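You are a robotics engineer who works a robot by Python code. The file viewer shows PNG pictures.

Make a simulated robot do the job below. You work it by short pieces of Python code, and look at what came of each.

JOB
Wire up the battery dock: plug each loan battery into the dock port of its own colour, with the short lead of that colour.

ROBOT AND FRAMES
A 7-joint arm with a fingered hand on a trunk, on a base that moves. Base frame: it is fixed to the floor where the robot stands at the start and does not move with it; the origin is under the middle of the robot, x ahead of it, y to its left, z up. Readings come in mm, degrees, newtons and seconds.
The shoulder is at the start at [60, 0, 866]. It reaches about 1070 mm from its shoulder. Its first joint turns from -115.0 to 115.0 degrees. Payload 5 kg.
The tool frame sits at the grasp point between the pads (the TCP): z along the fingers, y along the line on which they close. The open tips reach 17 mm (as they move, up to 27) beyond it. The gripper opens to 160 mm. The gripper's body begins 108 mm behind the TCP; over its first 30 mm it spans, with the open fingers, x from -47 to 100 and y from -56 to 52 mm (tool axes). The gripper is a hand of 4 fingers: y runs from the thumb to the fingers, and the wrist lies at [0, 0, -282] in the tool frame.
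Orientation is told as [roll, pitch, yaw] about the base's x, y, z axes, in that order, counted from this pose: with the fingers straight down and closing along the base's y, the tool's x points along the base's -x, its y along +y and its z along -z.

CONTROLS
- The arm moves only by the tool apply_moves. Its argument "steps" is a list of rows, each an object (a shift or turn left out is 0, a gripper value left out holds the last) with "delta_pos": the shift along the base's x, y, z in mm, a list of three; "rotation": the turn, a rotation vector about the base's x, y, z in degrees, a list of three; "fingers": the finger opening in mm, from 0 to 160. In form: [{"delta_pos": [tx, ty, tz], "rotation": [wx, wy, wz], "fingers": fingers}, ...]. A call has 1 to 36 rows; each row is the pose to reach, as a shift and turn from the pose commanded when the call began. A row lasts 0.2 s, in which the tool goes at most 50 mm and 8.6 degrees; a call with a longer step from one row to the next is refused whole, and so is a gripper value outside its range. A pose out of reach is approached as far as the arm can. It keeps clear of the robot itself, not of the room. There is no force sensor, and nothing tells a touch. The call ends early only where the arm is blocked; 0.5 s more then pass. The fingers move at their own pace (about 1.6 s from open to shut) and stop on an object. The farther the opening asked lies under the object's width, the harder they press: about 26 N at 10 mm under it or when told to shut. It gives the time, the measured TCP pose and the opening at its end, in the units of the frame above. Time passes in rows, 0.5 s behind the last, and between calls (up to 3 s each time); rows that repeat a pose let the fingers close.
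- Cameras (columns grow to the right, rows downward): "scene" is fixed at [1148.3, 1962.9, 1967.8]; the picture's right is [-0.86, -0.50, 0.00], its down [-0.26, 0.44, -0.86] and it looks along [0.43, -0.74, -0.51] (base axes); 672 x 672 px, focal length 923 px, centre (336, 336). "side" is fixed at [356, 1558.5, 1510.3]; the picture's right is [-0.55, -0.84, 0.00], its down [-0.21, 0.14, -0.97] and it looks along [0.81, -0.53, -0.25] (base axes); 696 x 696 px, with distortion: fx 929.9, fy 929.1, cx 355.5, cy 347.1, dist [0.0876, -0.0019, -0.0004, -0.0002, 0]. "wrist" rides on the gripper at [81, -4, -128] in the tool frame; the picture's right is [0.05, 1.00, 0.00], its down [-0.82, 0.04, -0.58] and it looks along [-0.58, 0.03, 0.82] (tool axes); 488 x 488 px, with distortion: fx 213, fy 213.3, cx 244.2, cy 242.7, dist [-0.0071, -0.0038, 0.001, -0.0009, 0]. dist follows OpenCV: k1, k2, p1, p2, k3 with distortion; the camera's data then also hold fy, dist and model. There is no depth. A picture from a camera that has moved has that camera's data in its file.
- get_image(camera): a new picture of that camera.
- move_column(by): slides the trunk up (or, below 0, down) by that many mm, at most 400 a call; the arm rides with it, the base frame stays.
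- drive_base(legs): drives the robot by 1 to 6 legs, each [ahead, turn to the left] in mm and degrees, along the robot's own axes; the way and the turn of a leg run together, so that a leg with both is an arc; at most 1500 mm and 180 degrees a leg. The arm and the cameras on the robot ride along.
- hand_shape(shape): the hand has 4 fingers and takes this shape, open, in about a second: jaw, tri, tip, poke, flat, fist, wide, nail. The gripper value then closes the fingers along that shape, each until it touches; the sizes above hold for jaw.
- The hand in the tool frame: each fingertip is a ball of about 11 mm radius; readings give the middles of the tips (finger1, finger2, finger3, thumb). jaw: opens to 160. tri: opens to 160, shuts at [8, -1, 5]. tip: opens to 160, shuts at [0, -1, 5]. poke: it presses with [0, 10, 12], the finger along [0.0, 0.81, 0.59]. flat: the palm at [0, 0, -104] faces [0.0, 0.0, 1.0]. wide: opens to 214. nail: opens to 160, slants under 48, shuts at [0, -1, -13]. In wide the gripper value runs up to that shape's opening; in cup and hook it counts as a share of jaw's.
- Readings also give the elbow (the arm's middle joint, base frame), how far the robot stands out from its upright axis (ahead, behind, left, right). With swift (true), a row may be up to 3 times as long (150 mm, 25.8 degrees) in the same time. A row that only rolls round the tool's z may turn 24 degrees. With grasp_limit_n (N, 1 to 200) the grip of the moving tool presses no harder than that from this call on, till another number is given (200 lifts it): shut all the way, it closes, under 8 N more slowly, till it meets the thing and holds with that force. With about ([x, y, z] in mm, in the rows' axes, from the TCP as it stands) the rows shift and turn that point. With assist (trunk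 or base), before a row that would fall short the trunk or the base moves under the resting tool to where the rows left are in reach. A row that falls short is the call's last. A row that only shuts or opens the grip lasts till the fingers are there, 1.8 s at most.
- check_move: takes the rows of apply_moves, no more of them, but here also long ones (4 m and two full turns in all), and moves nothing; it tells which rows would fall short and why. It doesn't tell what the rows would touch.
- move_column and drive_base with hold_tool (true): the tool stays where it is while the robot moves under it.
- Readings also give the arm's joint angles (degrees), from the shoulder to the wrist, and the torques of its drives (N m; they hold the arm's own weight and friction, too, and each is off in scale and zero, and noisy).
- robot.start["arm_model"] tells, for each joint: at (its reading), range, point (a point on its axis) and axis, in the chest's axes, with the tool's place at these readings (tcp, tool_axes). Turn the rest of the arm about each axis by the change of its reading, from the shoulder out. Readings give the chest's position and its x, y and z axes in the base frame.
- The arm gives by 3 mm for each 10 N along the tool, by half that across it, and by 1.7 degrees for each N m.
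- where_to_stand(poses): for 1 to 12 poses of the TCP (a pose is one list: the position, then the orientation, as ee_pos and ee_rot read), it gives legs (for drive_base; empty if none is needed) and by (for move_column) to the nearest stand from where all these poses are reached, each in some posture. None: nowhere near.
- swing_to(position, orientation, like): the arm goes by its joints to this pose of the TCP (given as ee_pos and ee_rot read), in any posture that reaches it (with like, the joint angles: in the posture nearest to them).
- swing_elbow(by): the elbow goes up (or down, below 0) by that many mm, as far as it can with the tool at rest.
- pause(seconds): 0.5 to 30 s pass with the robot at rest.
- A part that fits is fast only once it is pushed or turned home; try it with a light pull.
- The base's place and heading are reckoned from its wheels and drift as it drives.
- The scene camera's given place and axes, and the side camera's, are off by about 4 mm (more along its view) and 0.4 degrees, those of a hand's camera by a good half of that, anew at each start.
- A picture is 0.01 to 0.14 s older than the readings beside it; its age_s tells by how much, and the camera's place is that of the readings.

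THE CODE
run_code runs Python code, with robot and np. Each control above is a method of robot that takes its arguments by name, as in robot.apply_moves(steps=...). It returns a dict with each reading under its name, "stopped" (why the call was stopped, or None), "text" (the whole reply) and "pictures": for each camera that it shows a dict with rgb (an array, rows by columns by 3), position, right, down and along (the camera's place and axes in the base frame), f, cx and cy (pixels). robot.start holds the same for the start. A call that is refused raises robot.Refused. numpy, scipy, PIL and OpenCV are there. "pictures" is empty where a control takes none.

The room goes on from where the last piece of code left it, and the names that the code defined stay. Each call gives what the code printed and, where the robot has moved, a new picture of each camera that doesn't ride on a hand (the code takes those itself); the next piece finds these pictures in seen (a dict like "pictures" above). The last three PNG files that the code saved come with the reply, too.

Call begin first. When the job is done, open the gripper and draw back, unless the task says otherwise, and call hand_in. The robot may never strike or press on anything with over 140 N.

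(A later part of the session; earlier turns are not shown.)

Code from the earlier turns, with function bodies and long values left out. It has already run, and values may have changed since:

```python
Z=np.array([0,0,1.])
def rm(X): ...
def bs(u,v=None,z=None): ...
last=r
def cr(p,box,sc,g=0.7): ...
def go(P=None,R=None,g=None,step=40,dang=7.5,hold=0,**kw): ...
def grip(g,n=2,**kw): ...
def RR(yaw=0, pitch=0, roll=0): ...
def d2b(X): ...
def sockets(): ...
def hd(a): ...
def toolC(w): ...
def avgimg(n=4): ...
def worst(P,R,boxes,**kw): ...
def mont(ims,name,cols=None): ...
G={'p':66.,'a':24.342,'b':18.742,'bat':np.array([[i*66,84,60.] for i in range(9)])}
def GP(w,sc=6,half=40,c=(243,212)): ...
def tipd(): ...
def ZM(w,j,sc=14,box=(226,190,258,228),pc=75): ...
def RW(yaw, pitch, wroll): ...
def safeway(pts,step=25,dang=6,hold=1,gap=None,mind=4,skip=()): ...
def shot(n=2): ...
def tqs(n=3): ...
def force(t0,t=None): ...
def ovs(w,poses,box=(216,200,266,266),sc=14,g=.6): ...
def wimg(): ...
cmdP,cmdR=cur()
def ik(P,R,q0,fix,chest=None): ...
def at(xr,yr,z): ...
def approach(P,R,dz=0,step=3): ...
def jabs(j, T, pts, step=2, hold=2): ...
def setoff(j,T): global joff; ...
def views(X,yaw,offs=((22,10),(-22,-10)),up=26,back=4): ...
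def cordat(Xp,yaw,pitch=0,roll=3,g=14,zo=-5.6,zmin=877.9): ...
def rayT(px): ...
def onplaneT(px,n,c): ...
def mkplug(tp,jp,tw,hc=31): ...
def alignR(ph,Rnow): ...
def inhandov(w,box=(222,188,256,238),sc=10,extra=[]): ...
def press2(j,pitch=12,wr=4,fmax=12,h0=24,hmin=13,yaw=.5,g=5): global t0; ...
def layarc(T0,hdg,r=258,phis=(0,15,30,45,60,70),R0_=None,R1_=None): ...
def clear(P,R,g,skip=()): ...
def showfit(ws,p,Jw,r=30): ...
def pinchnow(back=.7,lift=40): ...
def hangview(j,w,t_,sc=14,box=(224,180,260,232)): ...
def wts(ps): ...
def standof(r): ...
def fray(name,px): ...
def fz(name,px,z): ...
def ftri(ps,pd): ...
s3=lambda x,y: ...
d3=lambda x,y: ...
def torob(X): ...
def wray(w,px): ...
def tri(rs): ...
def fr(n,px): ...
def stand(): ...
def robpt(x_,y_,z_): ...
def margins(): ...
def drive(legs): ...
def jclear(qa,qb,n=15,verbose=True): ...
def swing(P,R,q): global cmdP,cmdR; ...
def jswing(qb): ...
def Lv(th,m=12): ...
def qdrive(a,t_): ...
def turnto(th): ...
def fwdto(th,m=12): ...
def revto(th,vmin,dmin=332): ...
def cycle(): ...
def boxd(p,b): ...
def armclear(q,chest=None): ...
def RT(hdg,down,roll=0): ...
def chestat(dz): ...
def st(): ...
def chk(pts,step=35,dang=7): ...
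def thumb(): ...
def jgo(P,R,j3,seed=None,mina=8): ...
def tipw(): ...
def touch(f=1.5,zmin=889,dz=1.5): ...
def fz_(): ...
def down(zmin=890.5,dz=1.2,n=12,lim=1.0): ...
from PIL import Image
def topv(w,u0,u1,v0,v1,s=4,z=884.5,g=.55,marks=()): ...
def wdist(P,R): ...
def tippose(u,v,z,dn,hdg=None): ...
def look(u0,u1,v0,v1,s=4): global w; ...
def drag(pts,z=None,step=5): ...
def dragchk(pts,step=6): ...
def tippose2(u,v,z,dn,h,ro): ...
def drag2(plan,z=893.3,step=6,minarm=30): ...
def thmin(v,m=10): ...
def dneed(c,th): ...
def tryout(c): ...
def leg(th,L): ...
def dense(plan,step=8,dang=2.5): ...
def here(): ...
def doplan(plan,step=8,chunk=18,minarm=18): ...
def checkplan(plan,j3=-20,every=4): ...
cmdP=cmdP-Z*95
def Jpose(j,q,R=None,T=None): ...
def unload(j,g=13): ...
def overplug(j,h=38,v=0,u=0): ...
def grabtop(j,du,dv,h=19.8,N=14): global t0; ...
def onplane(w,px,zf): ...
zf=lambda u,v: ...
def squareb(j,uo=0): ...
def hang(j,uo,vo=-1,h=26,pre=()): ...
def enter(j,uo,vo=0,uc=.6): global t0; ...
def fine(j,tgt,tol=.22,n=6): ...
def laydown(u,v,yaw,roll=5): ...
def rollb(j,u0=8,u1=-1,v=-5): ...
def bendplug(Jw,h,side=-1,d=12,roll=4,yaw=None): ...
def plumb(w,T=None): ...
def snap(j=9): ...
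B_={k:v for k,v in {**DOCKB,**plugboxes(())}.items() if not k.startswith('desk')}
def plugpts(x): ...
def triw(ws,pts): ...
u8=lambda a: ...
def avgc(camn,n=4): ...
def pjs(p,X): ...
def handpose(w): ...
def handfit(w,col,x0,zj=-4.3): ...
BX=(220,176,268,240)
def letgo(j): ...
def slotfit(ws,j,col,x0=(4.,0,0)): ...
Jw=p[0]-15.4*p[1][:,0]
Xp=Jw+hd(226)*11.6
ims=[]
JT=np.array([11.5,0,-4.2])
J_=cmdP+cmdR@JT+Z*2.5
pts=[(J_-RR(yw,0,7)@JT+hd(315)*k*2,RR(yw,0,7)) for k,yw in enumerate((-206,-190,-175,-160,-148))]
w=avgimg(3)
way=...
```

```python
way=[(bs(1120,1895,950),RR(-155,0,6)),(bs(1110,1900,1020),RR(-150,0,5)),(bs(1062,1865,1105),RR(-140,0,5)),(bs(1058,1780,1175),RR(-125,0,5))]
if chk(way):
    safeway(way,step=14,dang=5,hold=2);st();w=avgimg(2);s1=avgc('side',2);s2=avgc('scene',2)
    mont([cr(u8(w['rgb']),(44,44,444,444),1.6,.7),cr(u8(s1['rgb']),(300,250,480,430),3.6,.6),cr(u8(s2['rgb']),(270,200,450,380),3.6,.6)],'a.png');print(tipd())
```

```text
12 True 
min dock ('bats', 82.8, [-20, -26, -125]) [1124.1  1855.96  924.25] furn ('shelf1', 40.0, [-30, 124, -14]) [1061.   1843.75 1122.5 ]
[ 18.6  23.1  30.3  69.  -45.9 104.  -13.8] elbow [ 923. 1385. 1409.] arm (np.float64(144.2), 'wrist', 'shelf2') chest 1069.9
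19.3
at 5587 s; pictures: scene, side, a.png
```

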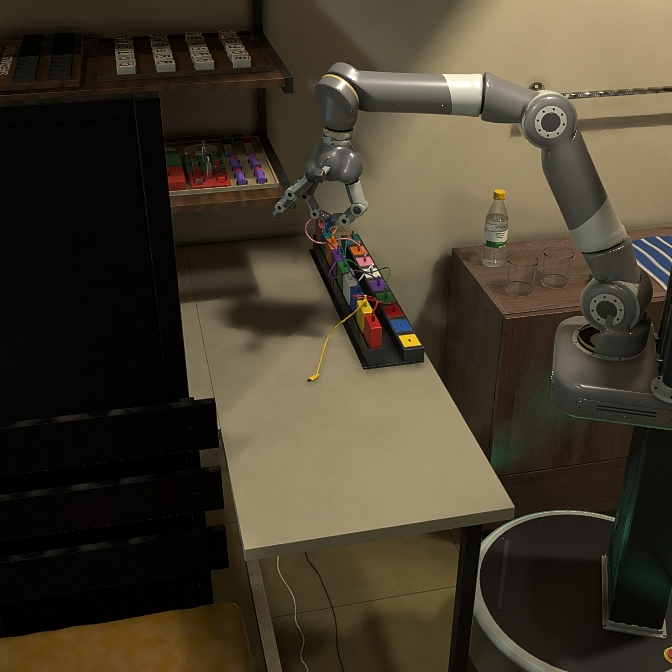

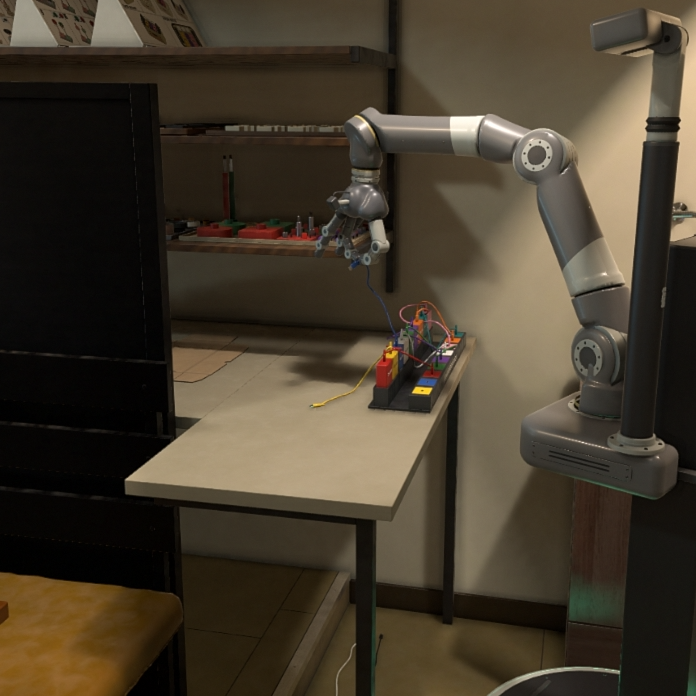

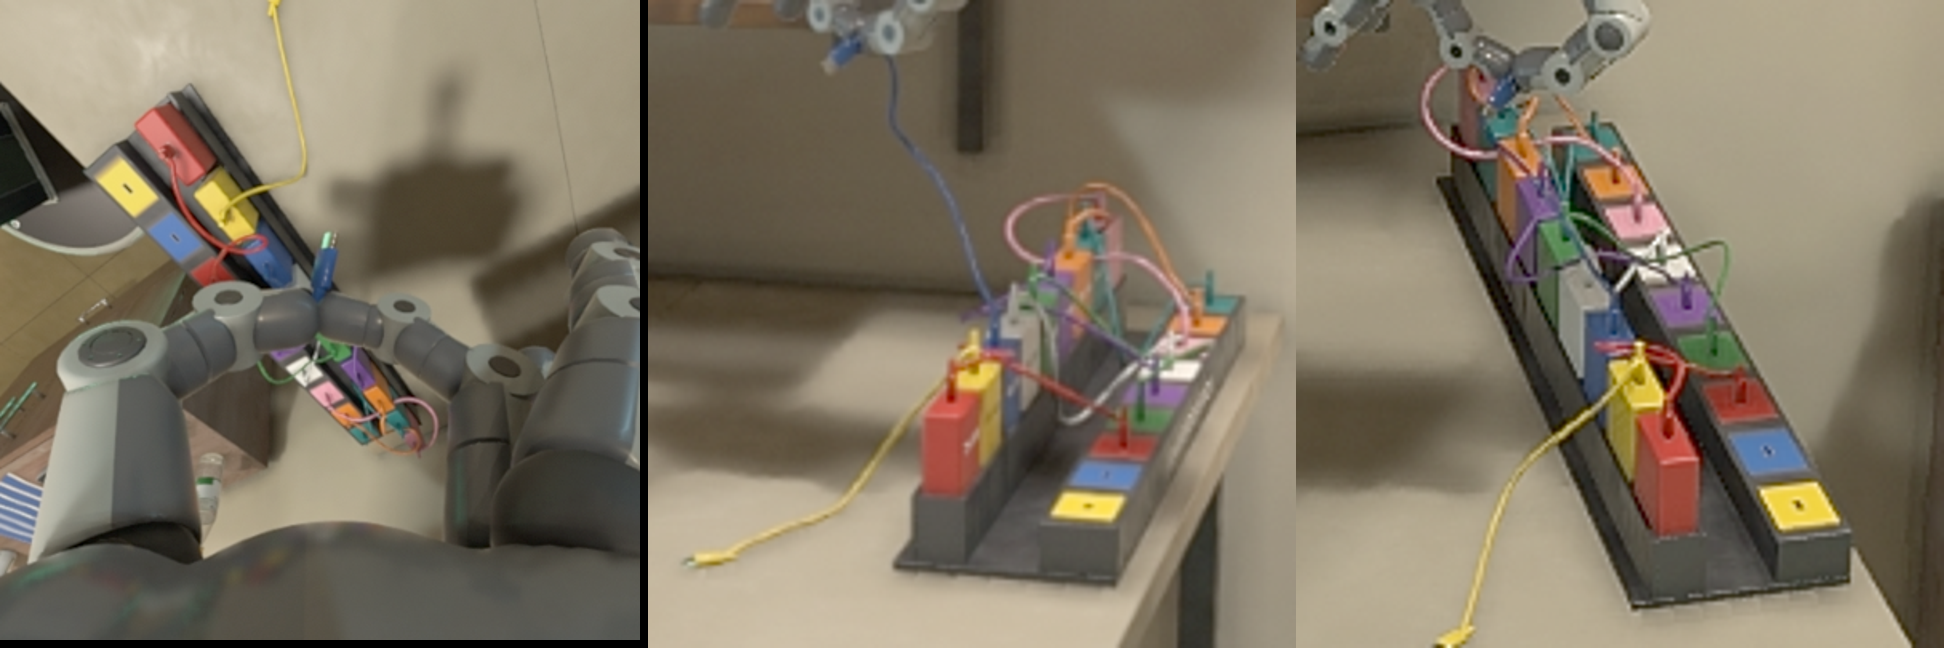

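```python
Rpt=RW(.5,22,7)
way=[(bs(1070,1715,1175),RR(-70,5,5)),(bs(1065,1660,1150),RR(-10,12,5)),(bs(1045,1615,1070),RW(0,18,6)),Jpose(1,(0,-14,75),R=Rpt,T=JT)]
if chk(way):
    safeway(way,step=12,dang=5,hold=2);st();w=shot(3);s1=avgc('side',2);s2=avgc('scene',2)
    mont([cr(u8(w['rgb']),(44,44,444,444),1.6,.7),cr(u8(s1['rgb']),(300,250,480,430),3.6,.6),cr(u8(s2['rgb']),(270,200,450,380),3.6,.6)],'a.png');print(tipd())
    p,x=handfit(w,'blue',(11,1,35,0));Image.fromarray(ovs(w,[p],box=(220,176,268,240),sc=9,g=.7)).save('b.png')
```

```text
23 True 
min dock ('bats', 46.9, [-30, 100, 4]) [1039.31 1620.23  996.11] furn ('shelf1', 62.4, [-30, 124, -14]) [1059.   1774.58 1175.  ]
[  49.8   -0.5   31.8  126.5   14.7   53.5 -165.9] elbow [ 832. 1267. 1458.] arm (np.float64(116.7), 'wrist', 'cords') chest 1069.5
19.0
fit [ 10.47  -0.67  -4.26  41.44  19.93 -69.71] 47.3
fit [10.36 -0.67 -4.26  1.42 13.62 52.48] 62.7
fit [10.51 -0.73 -4.3  -0.28 14.35 51.03] 68.5
at 5596 s; pictures: scene, side, a.png, b.png
```

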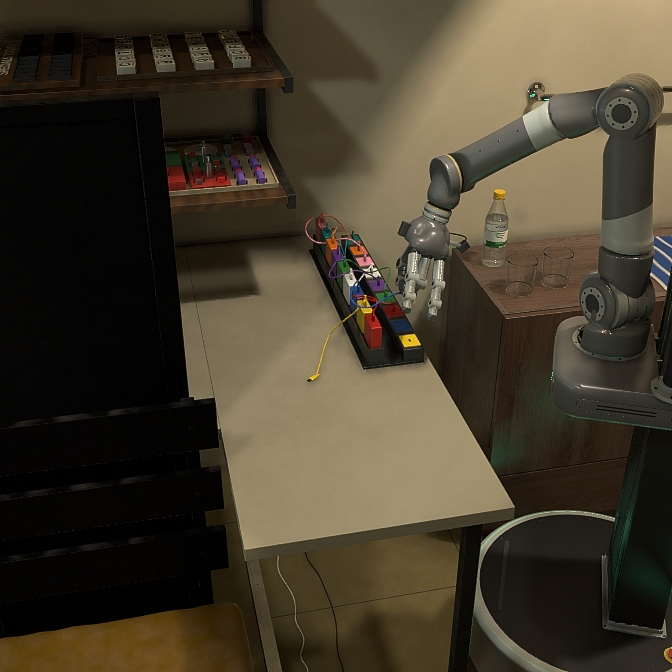

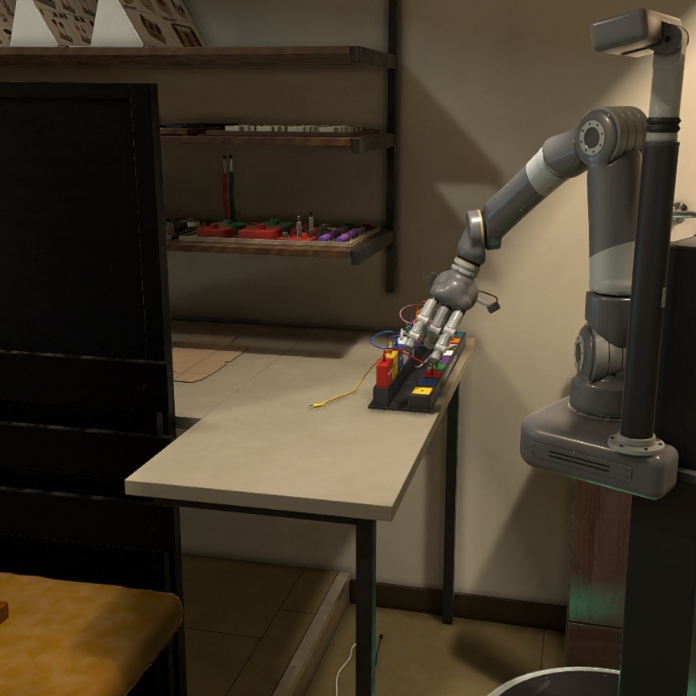

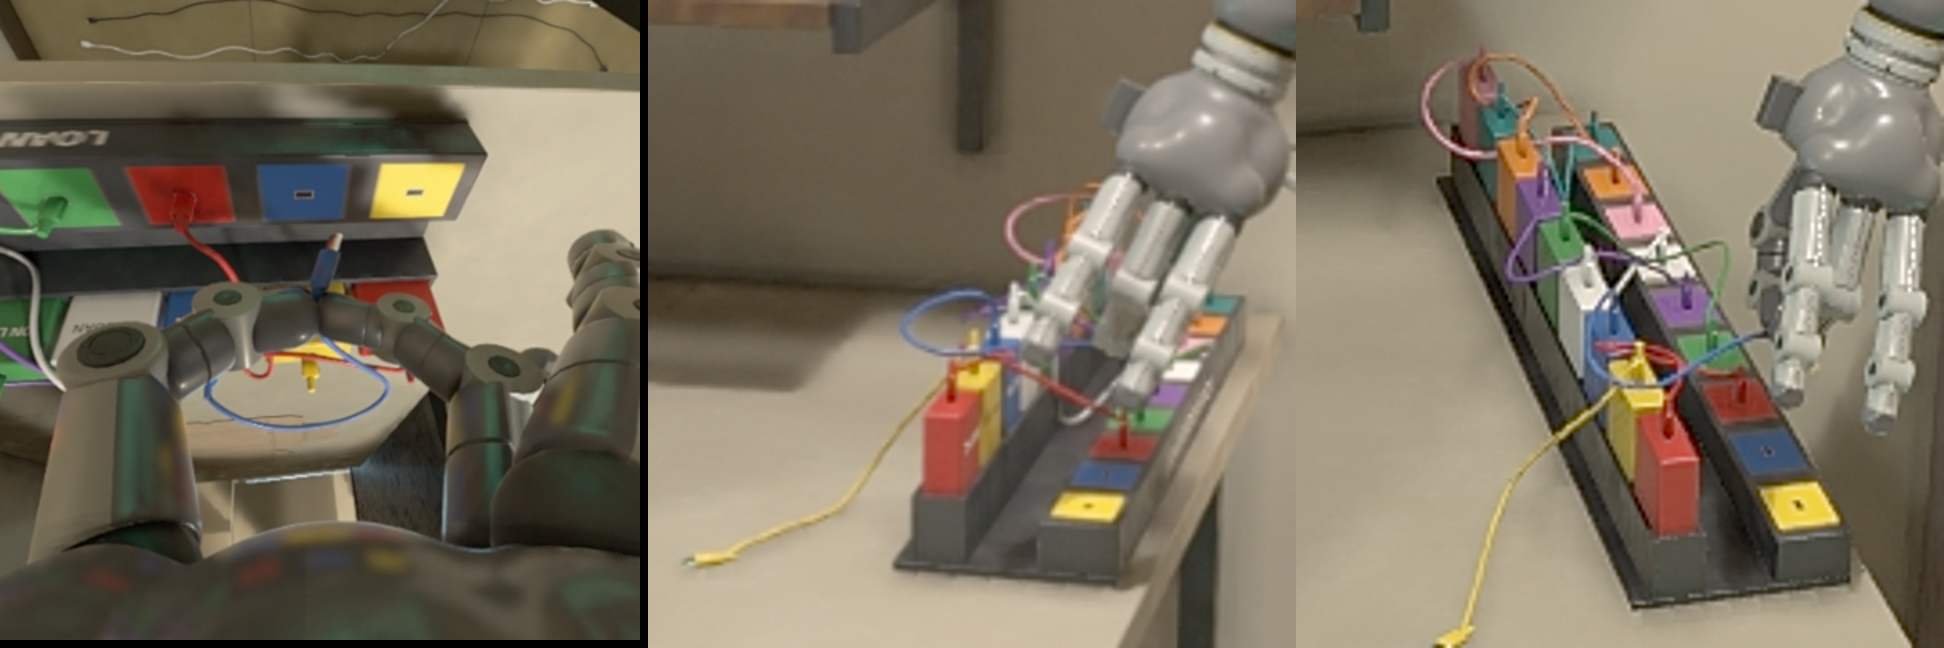

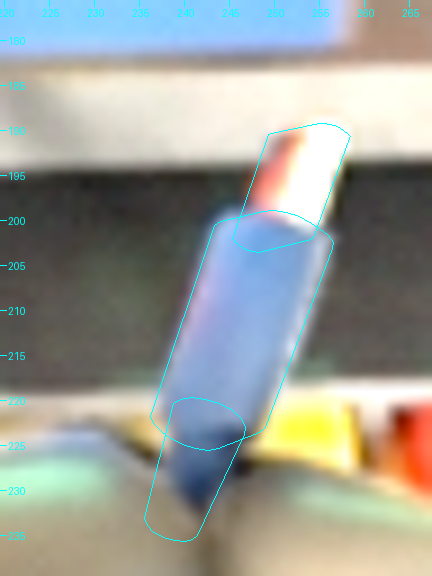

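```python
JT=np.array([10.5,-.5,-4.2]);Rpt=RW(.5,22,9)
safeway([Jpose(1,(3,-6,40),R=Rpt,T=JT)],step=5,dang=3,hold=2,skip=(1,));setoff(1,JT);st();ims=[]
for pts in ([(3,-6,24)],[(3,-4,20.5),(2.5,1,18)],[(1.5,7,15.5),(.5,12,13.5)]):
    w,t_=jabs(1,JT,pts,step=1.5);print(t_,tipd());ims.append(ZM(w,1,9,BX,pc=90))
mont(ims,'a.png')
```

```text
min dock ('plug2', 24.2, [0, -33, -13]) [1041.72 1627.33  960.82] furn ('bracket', 232.9, [-20, -26, -125]) [1041.72 1627.33  960.82]
joff [ 1.47 -0.5  -1.36] [ 1.55 -5.49 41.39]
[  54.3    5.9   37.5  126.8   14.9   48.2 -164. ] elbow [ 874. 1273. 1450.] arm (np.float64(80.5), 'wrist', 'cords') chest 1069.6
[ 4.35 -6.14 22.84] 19.0
[ 3.67  0.09 17.93] 19.0
[ 1.69 11.14 13.  ] 19.4
at 5605 s; pictures: scene, side, a.png
```

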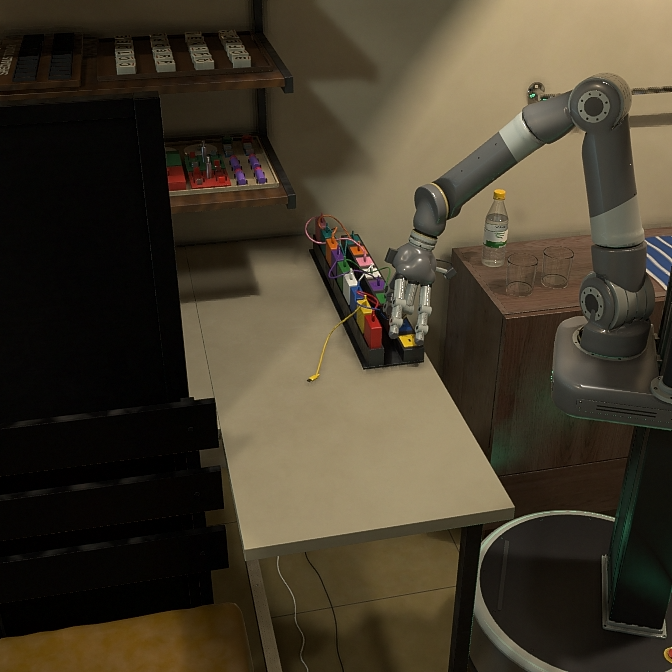

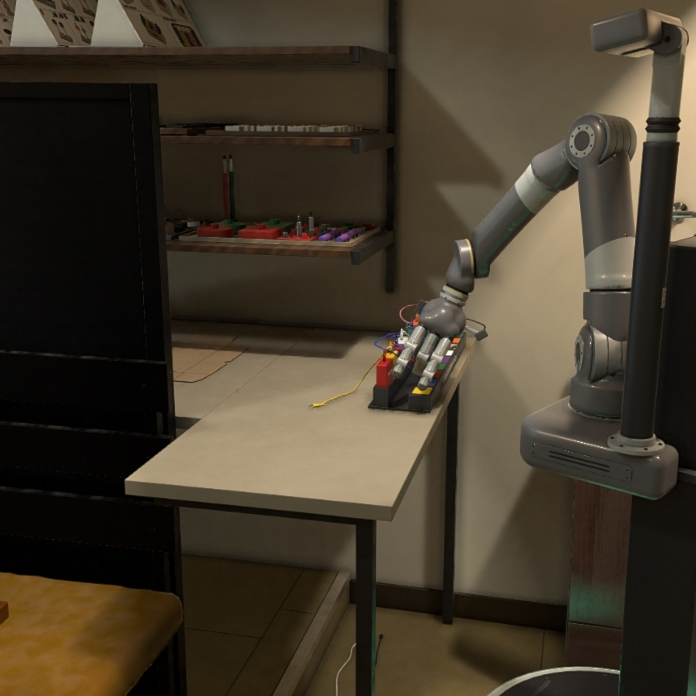

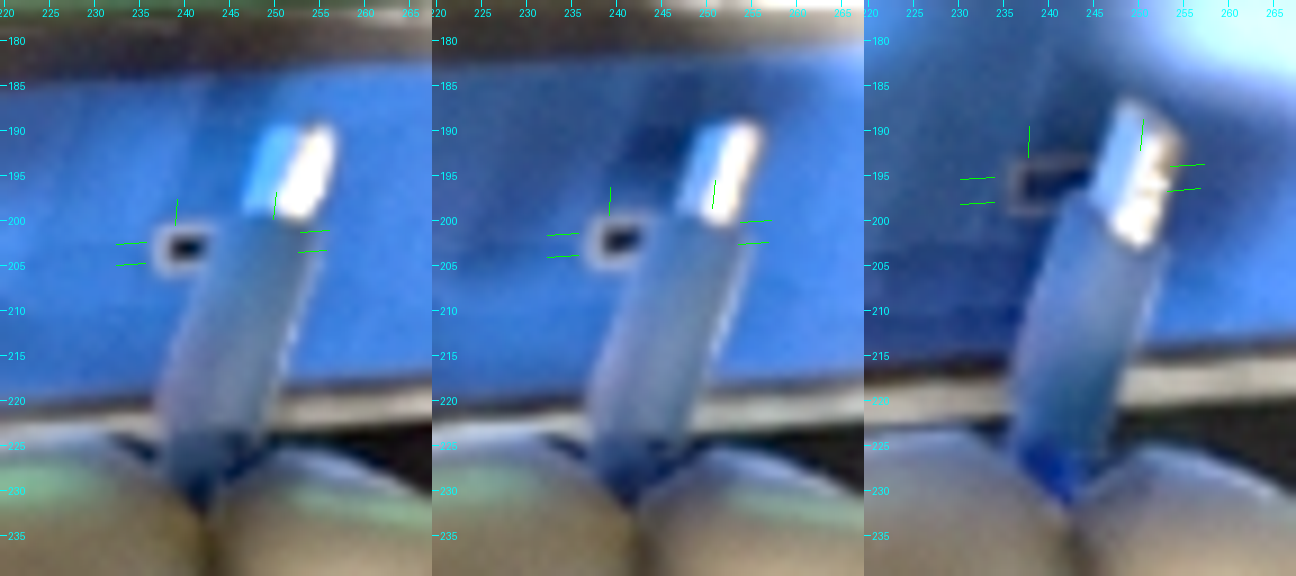

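```python
ims=[]
for pts in ([(-4,12,13)],[(-9,12,12.5)],[(-14,12,12.5)]):
    w,t_=jabs(1,JT,pts,step=1.5);print(t_,tipd());ims.append(ZM(w,1,9,BX,pc=90))
mont(ims,'a.png');Pm,Rm=toolC(w);print(worst(Pm,Rm,B_,gap=2,shut=True,shape='nail'))
```

```text
[-2.94 10.88 12.34] 19.4
[-7.94 11.1  12.32] 19.4
[-13.64  11.35  12.12] 19.4
('bar', 5.6, [0, -33, -13])
at 5610 s; pictures: scene, side, a.png
```

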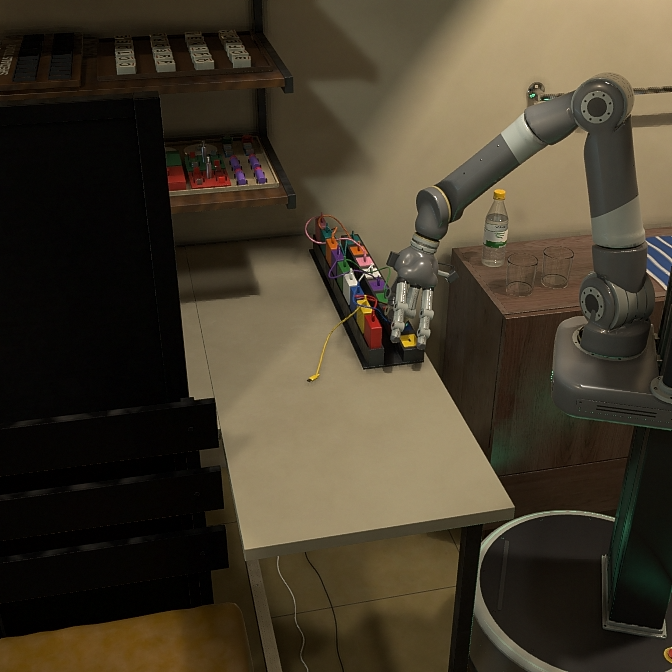

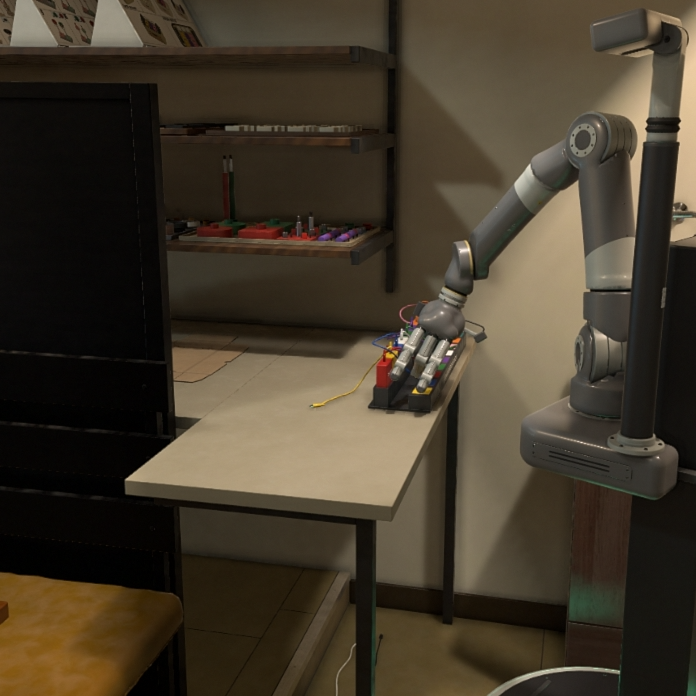

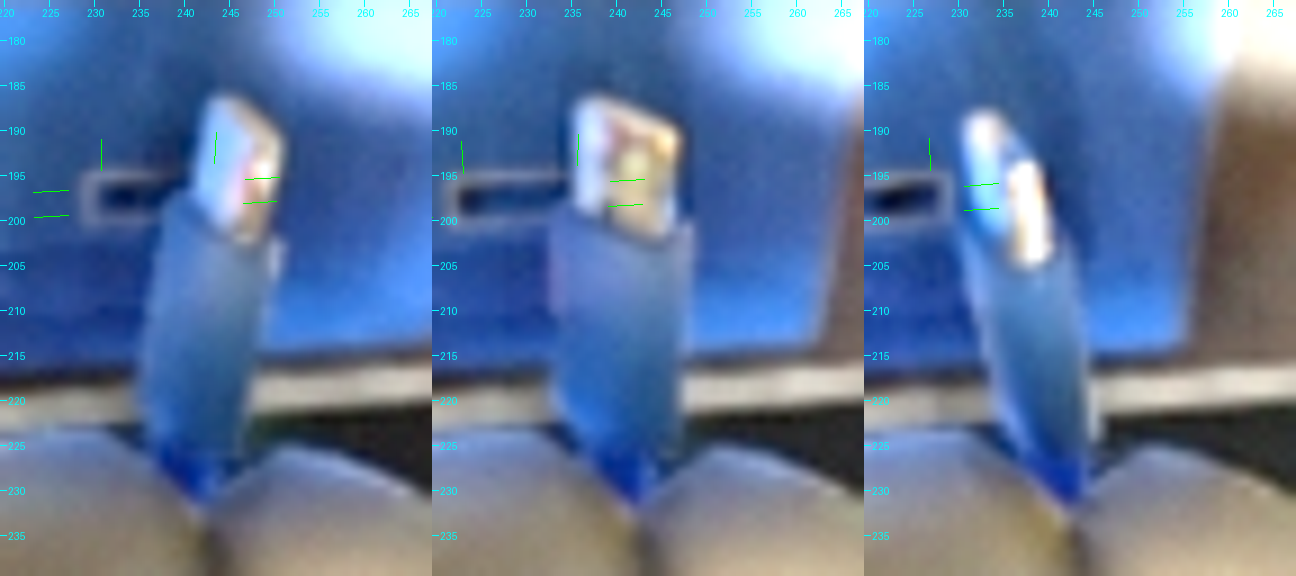

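```python
ims=[];t0=tqs(2)
for pts in ([(-9,12,13),(-8,8.5,16.8),(-8,4,20.3)],[(-8,-2,22.3),(-8,-7,22.6)],[(-8,-11,22.5),(-8,-14,21.8)],[(-8,-13,24),(-8,-8,28)]):
    w,t_=jabs(1,JT,pts,step=1.3,hold=3);print(t_,tipd(),force(t0));ims.append(ZM(w,1,9,BX,pc=90))
mont(ims,'a.png')
```

```text
[-6.97  4.16 19.82] 19.4 [ 0.02  0.39 -0.44]
[-7.18 -7.04 22.02] 19.4 [ 0.08  0.14 -0.17]
[ -6.73 -14.88  21.57] 19.4 [ 0.08  0.61 -0.84]
[-7.42 -8.79 27.7 ] 19.4 [ 0.    0.39 -0.35]
at 5624 s; pictures: scene, side, a.png
```

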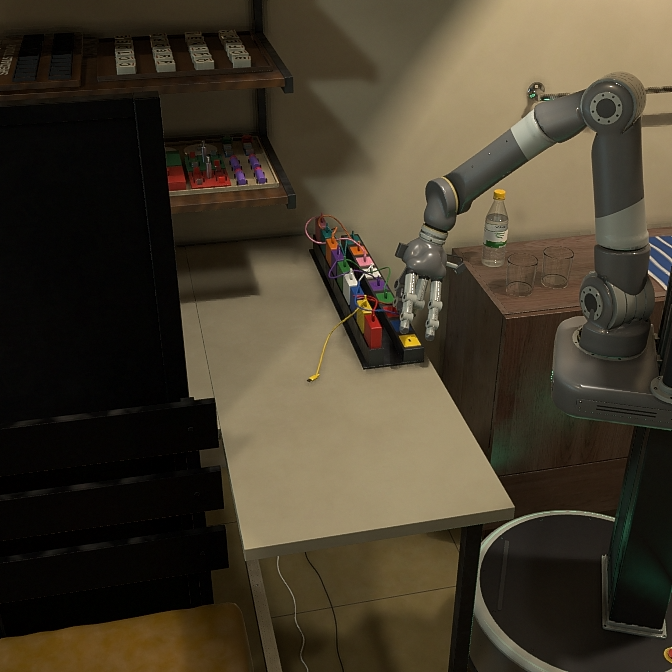

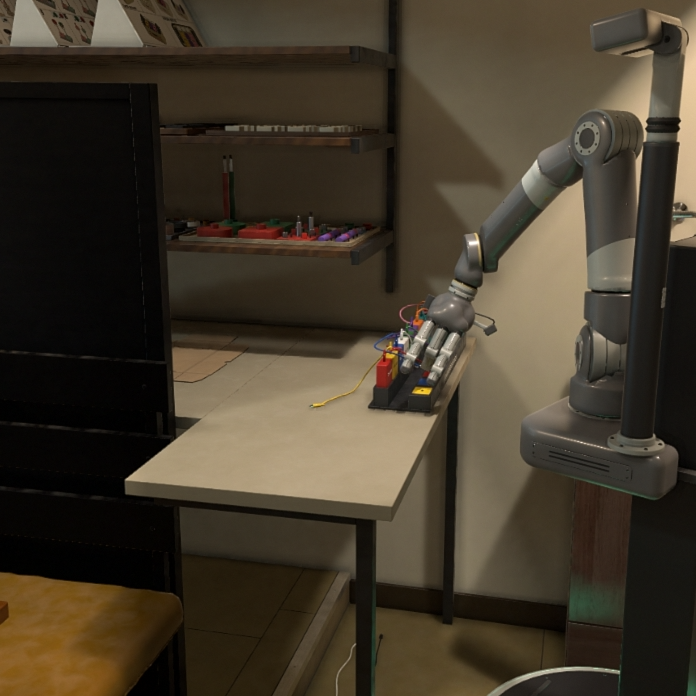

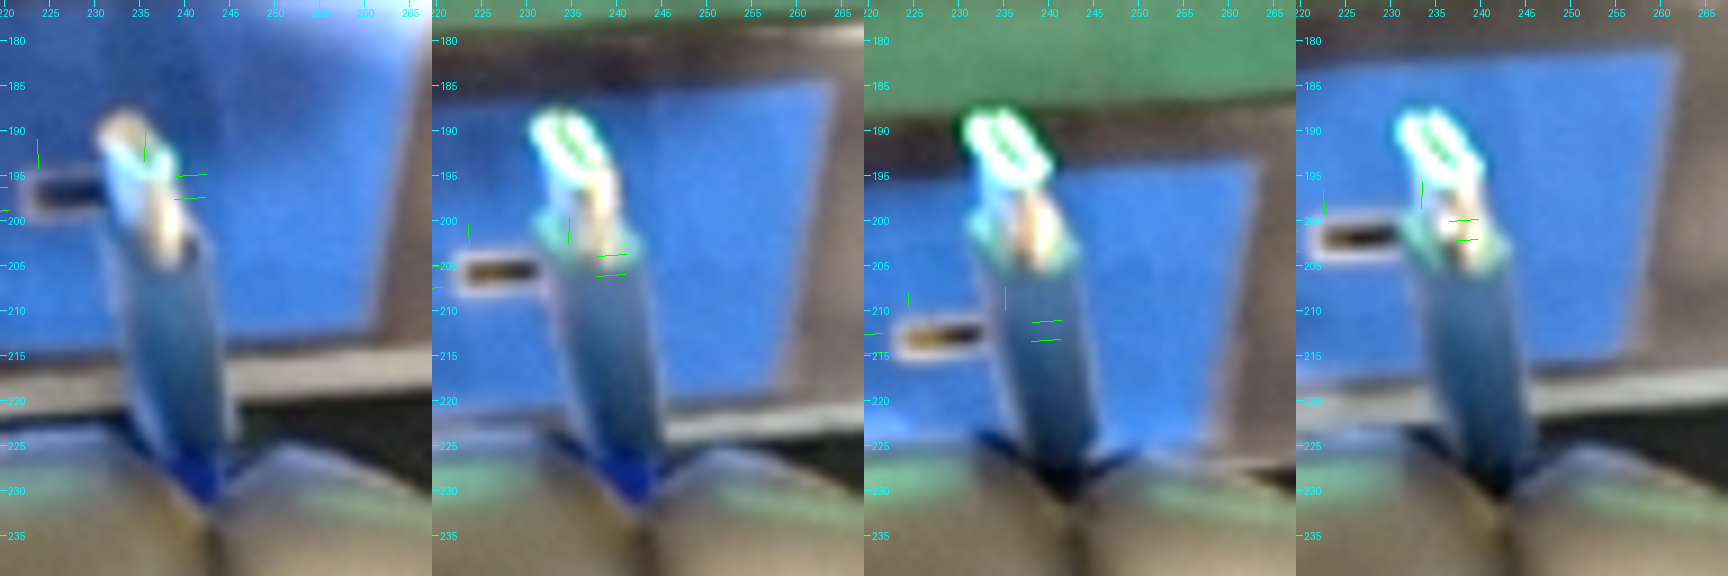

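```python
print(G)
Rq=RW(.5,29,5)
q=np.array(last['joint angles']);P_,R_=Jpose(0,(12,52,10),R=Rq,T=JT);q,c=ik(P_,R_,q,q[2]);print(q.round(0))
for jq in ((12,52,10),(12,40,12),(12,31,13)):
    P_,R_=Jpose(0,jq,R=Rq,T=JT);print(jq,worst(P_,R_,B_,gap=2,shut=True,shape='nail'),rm(P_+R_@JT))
safeway([Jpose(1,(-20,5,45),R=Rpt,T=JT),Jpose(0,(12,45,40),R=Rq,T=JT),Jpose(0,(12,51,26),R=Rq,T=JT)],step=6,dang=3,hold=2);setoff(0,JT);st();w=shot(3)
p,x=handfit(w,'blue',(10.3,-.7,5,-6))
mont([cr(u8(w['rgb']),(144,124,344,324),4,.7),ovs(w,[p],box=BX,sc=12,g=.7)],'a.png')
```

```text
{'p': 66.0, 'a': 24.342, 'b': 18.742, 'bat': array([[  0.,  84.,  60.],
       [ 66.,  84.,  60.],
       [132.,  84.,  60.],
       [198.,  84.,  60.],
       [264.,  84.,  60.],
       [330.,  84.,  60.],
       [396.,  84.,  60.],
       [462.,  84.,  60.],
       [528.,  84.,  60.]])}
[  43.    7.   37.  133.   33.   27. -163.]
(12, 52, 10) ('bats', 3.3, [0, -33, -13]) [ 984.81 1673.53  930.69]
(12, 40, 12) ('bar', 13.7, [0, -33, -13]) [ 984.91 1661.53  932.69]
(12, 31, 13) ('bar', 10.6, [0, -33, -13]) [ 984.99 1652.53  933.69]
min dock ('bats', 4.3, [0, -33, -13]) [ 984.34 1683.75  948.15] furn ('bracket', 235.6, [-20, -26, -125]) [1018.62 1638.13  965.82]
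joff [-0.08  1.15 -1.48] [12.08 49.85 27.49]
[  47.5    4.8   41.7  132.7   30.4   30.3 -161.1] elbow [ 862. 1284. 1454.] arm (np.float64(113.2), 'wrist', 'cords') chest 1069.6
fit [ 8.22 -0.58 -4.38  0.73 -9.38 -7.13] 31.5
fit [ 8.43 -0.86 -4.35 -7.51 -6.25 -3.64] 31.5
fit [ 8.42 -0.72 -4.36 -6.22 -8.37 -2.62] 36.2
at 5628 s; pictures: scene, side, a.png
```

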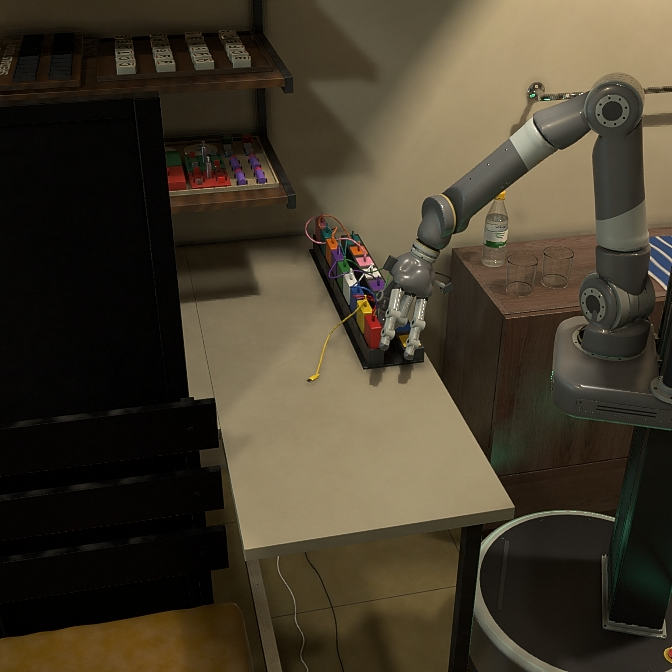

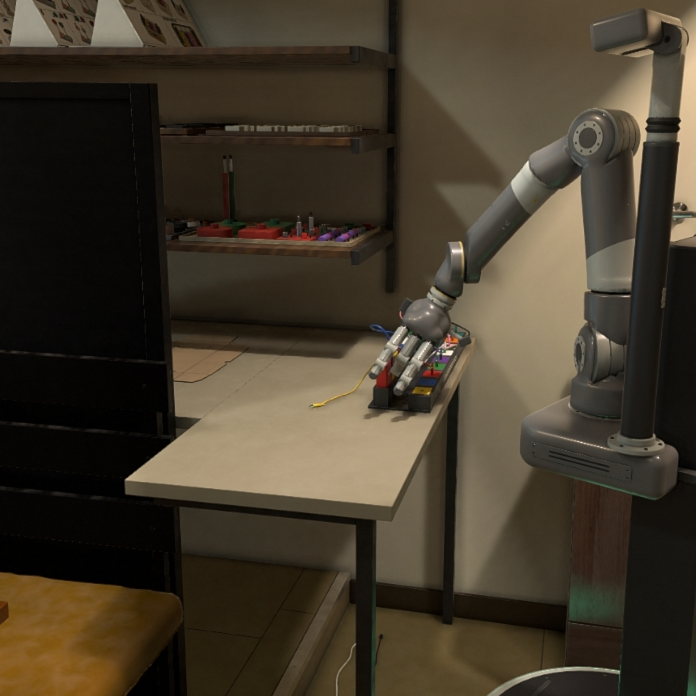

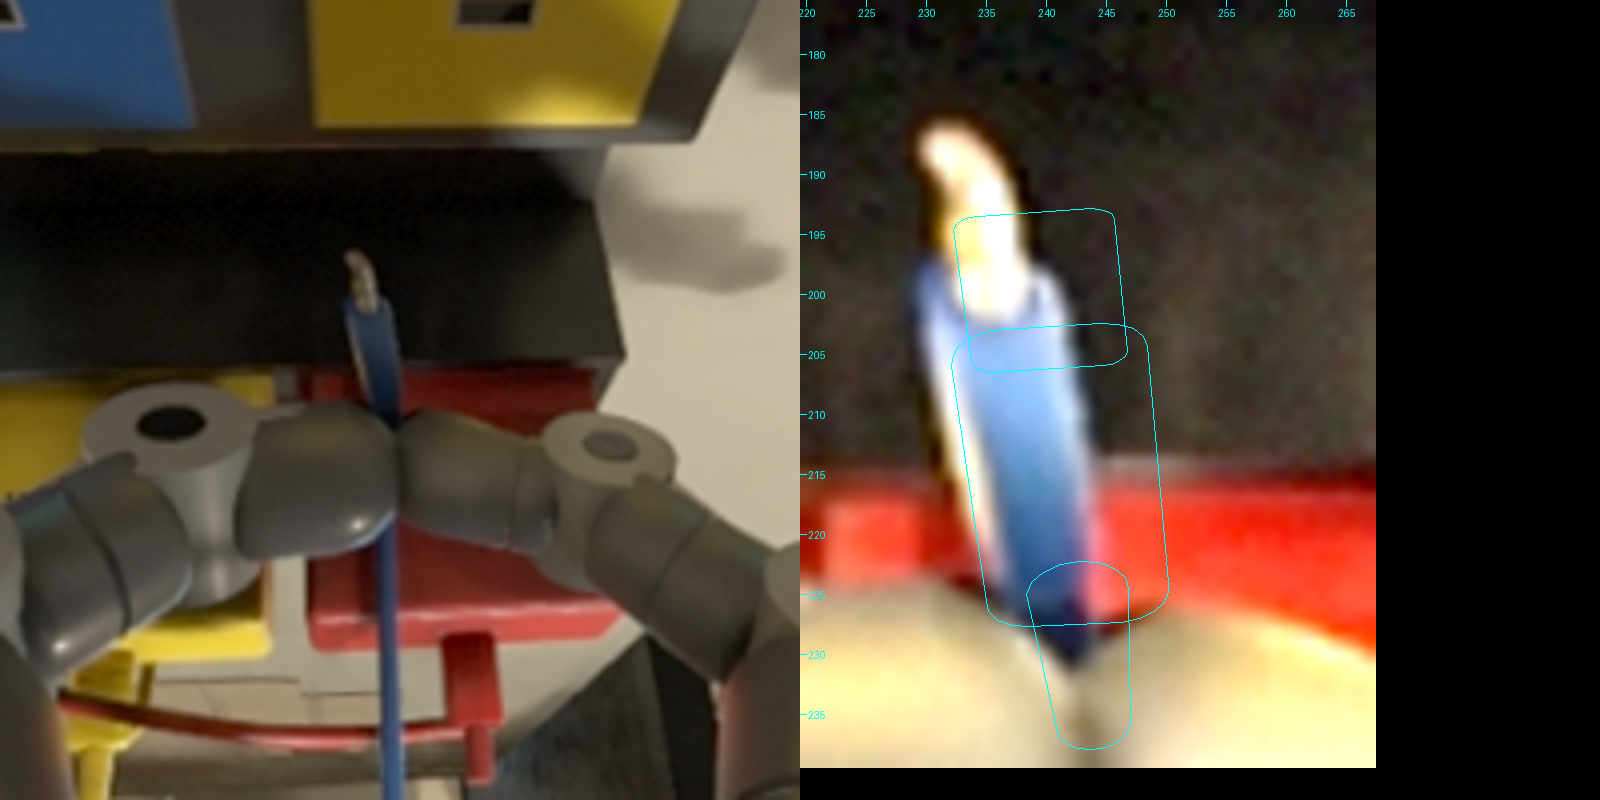

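```python
ims=[];t0=tqs(2)
for pts in ([(10,50,10),(10,44,10)],[(10,38,11),(10,34,11)],[(14,33,11),(18,32,11)],[(21,31,11)]):
    w,t_=jabs(0,JT,pts,step=1.5,hold=3);print(t_,tipd(),force(t0));ims.append(ovs(w,[],box=BX,sc=9,g=.6))
mont(ims,'a.png')
```

```text
[ 9.5  44.95  9.26] 19.4 [ 0.14 -2.37 -0.96]
[ 9.98 40.65 13.92] 19.4 [  0.36 -20.76  -4.08]
[21.36 37.99 14.7 ] 19.4 [ -5.71 -19.67  -3.74]
[20.28 31.6  10.77] 19.3 [-0.35 -0.02 -0.99]
at 5638 s; pictures: scene, side, a.png
```

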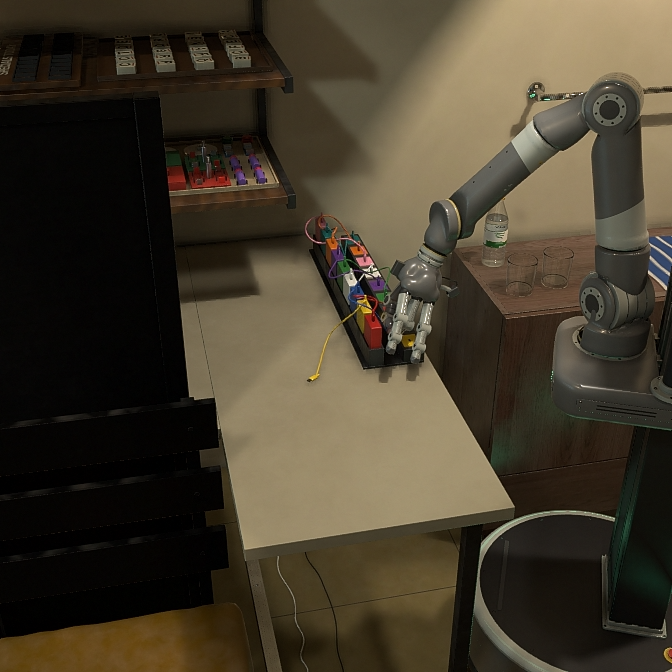

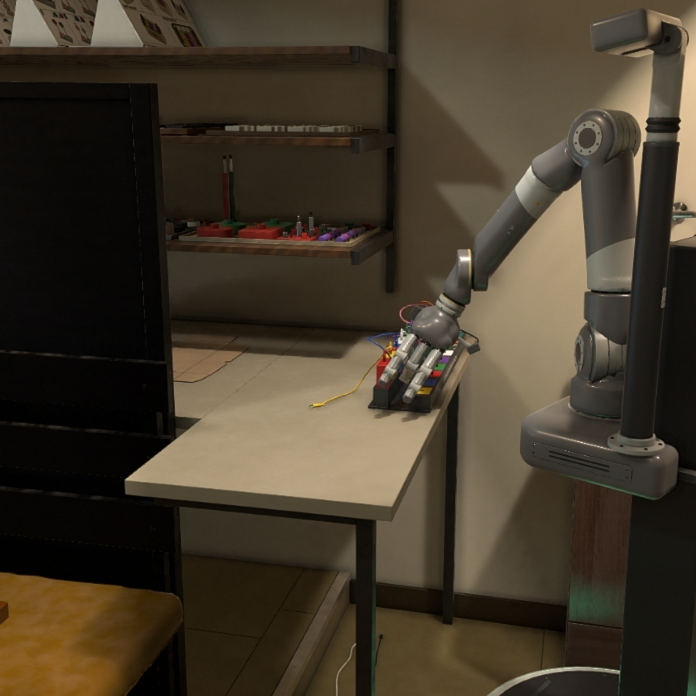

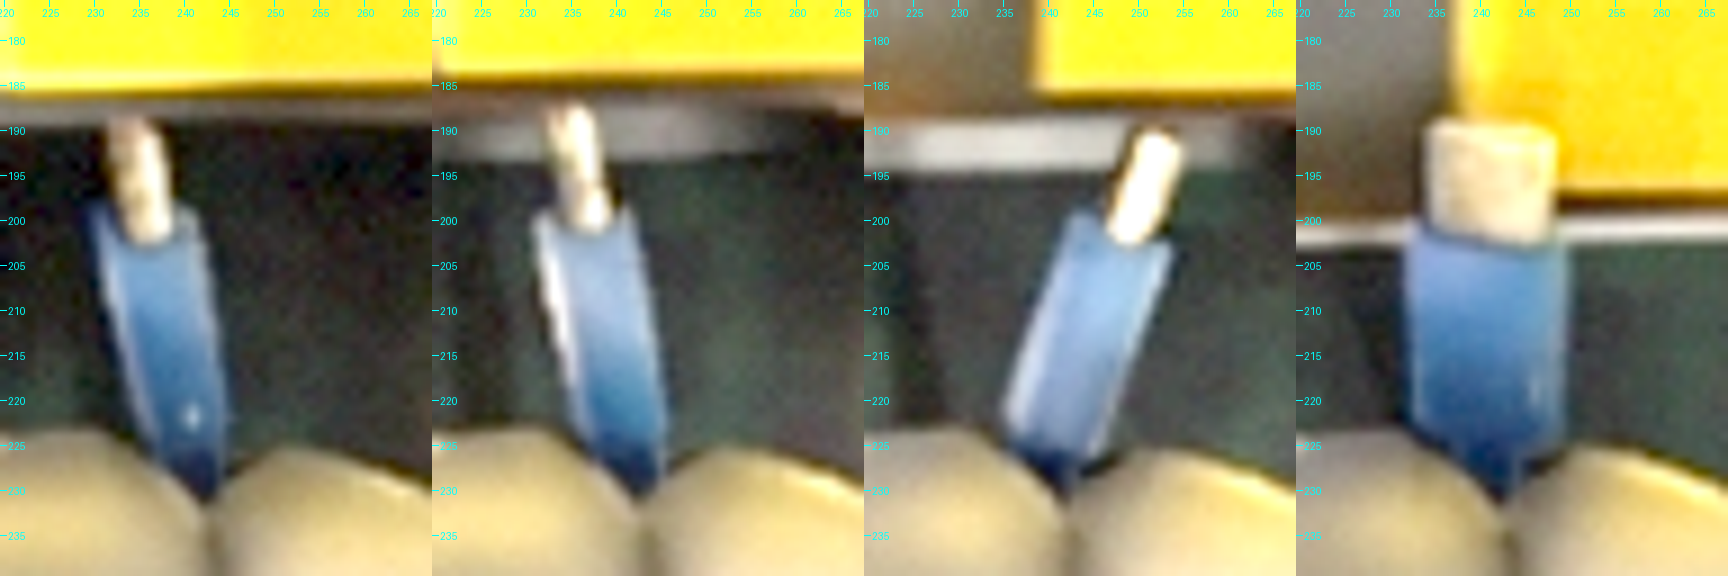

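```python
w,t_=jabs(0,JT,[(21,31,20),(21,25,34)],step=2,hold=4);w=shot(4);print(tipd(),[rm(d2b(sockets()[j])).round(1) for j in (0,1,2)])
p,x=handfit(w,'blue',(10.3,-.7,10,0))
s1=avgc('side',3)
mont([ovs(w,[p],box=BX,sc=11,g=.7),cr(u8(w['rgb']),(44,44,444,444),1.75,.7),cr(u8(s1['rgb']),(360,310,460,420),6.4,.6)],'a.png')
```

```text
19.3 [array([ 973.3, 1621.4,  920.7]), array([1039.2, 1622. ,  920.7]), array([1105.2, 1622.6,  920.7])]
fit [ 11.91  -1.58  -4.47 -22.2   -5.2    3.45] 45.4
fit [ 11.83  -1.6   -4.52 -18.11  -5.18   7.37] 46.8
fit [ 11.9   -1.61  -4.58 -19.35  -5.22   3.83] 46.2
at 5647 s; pictures: scene, side, a.png
```

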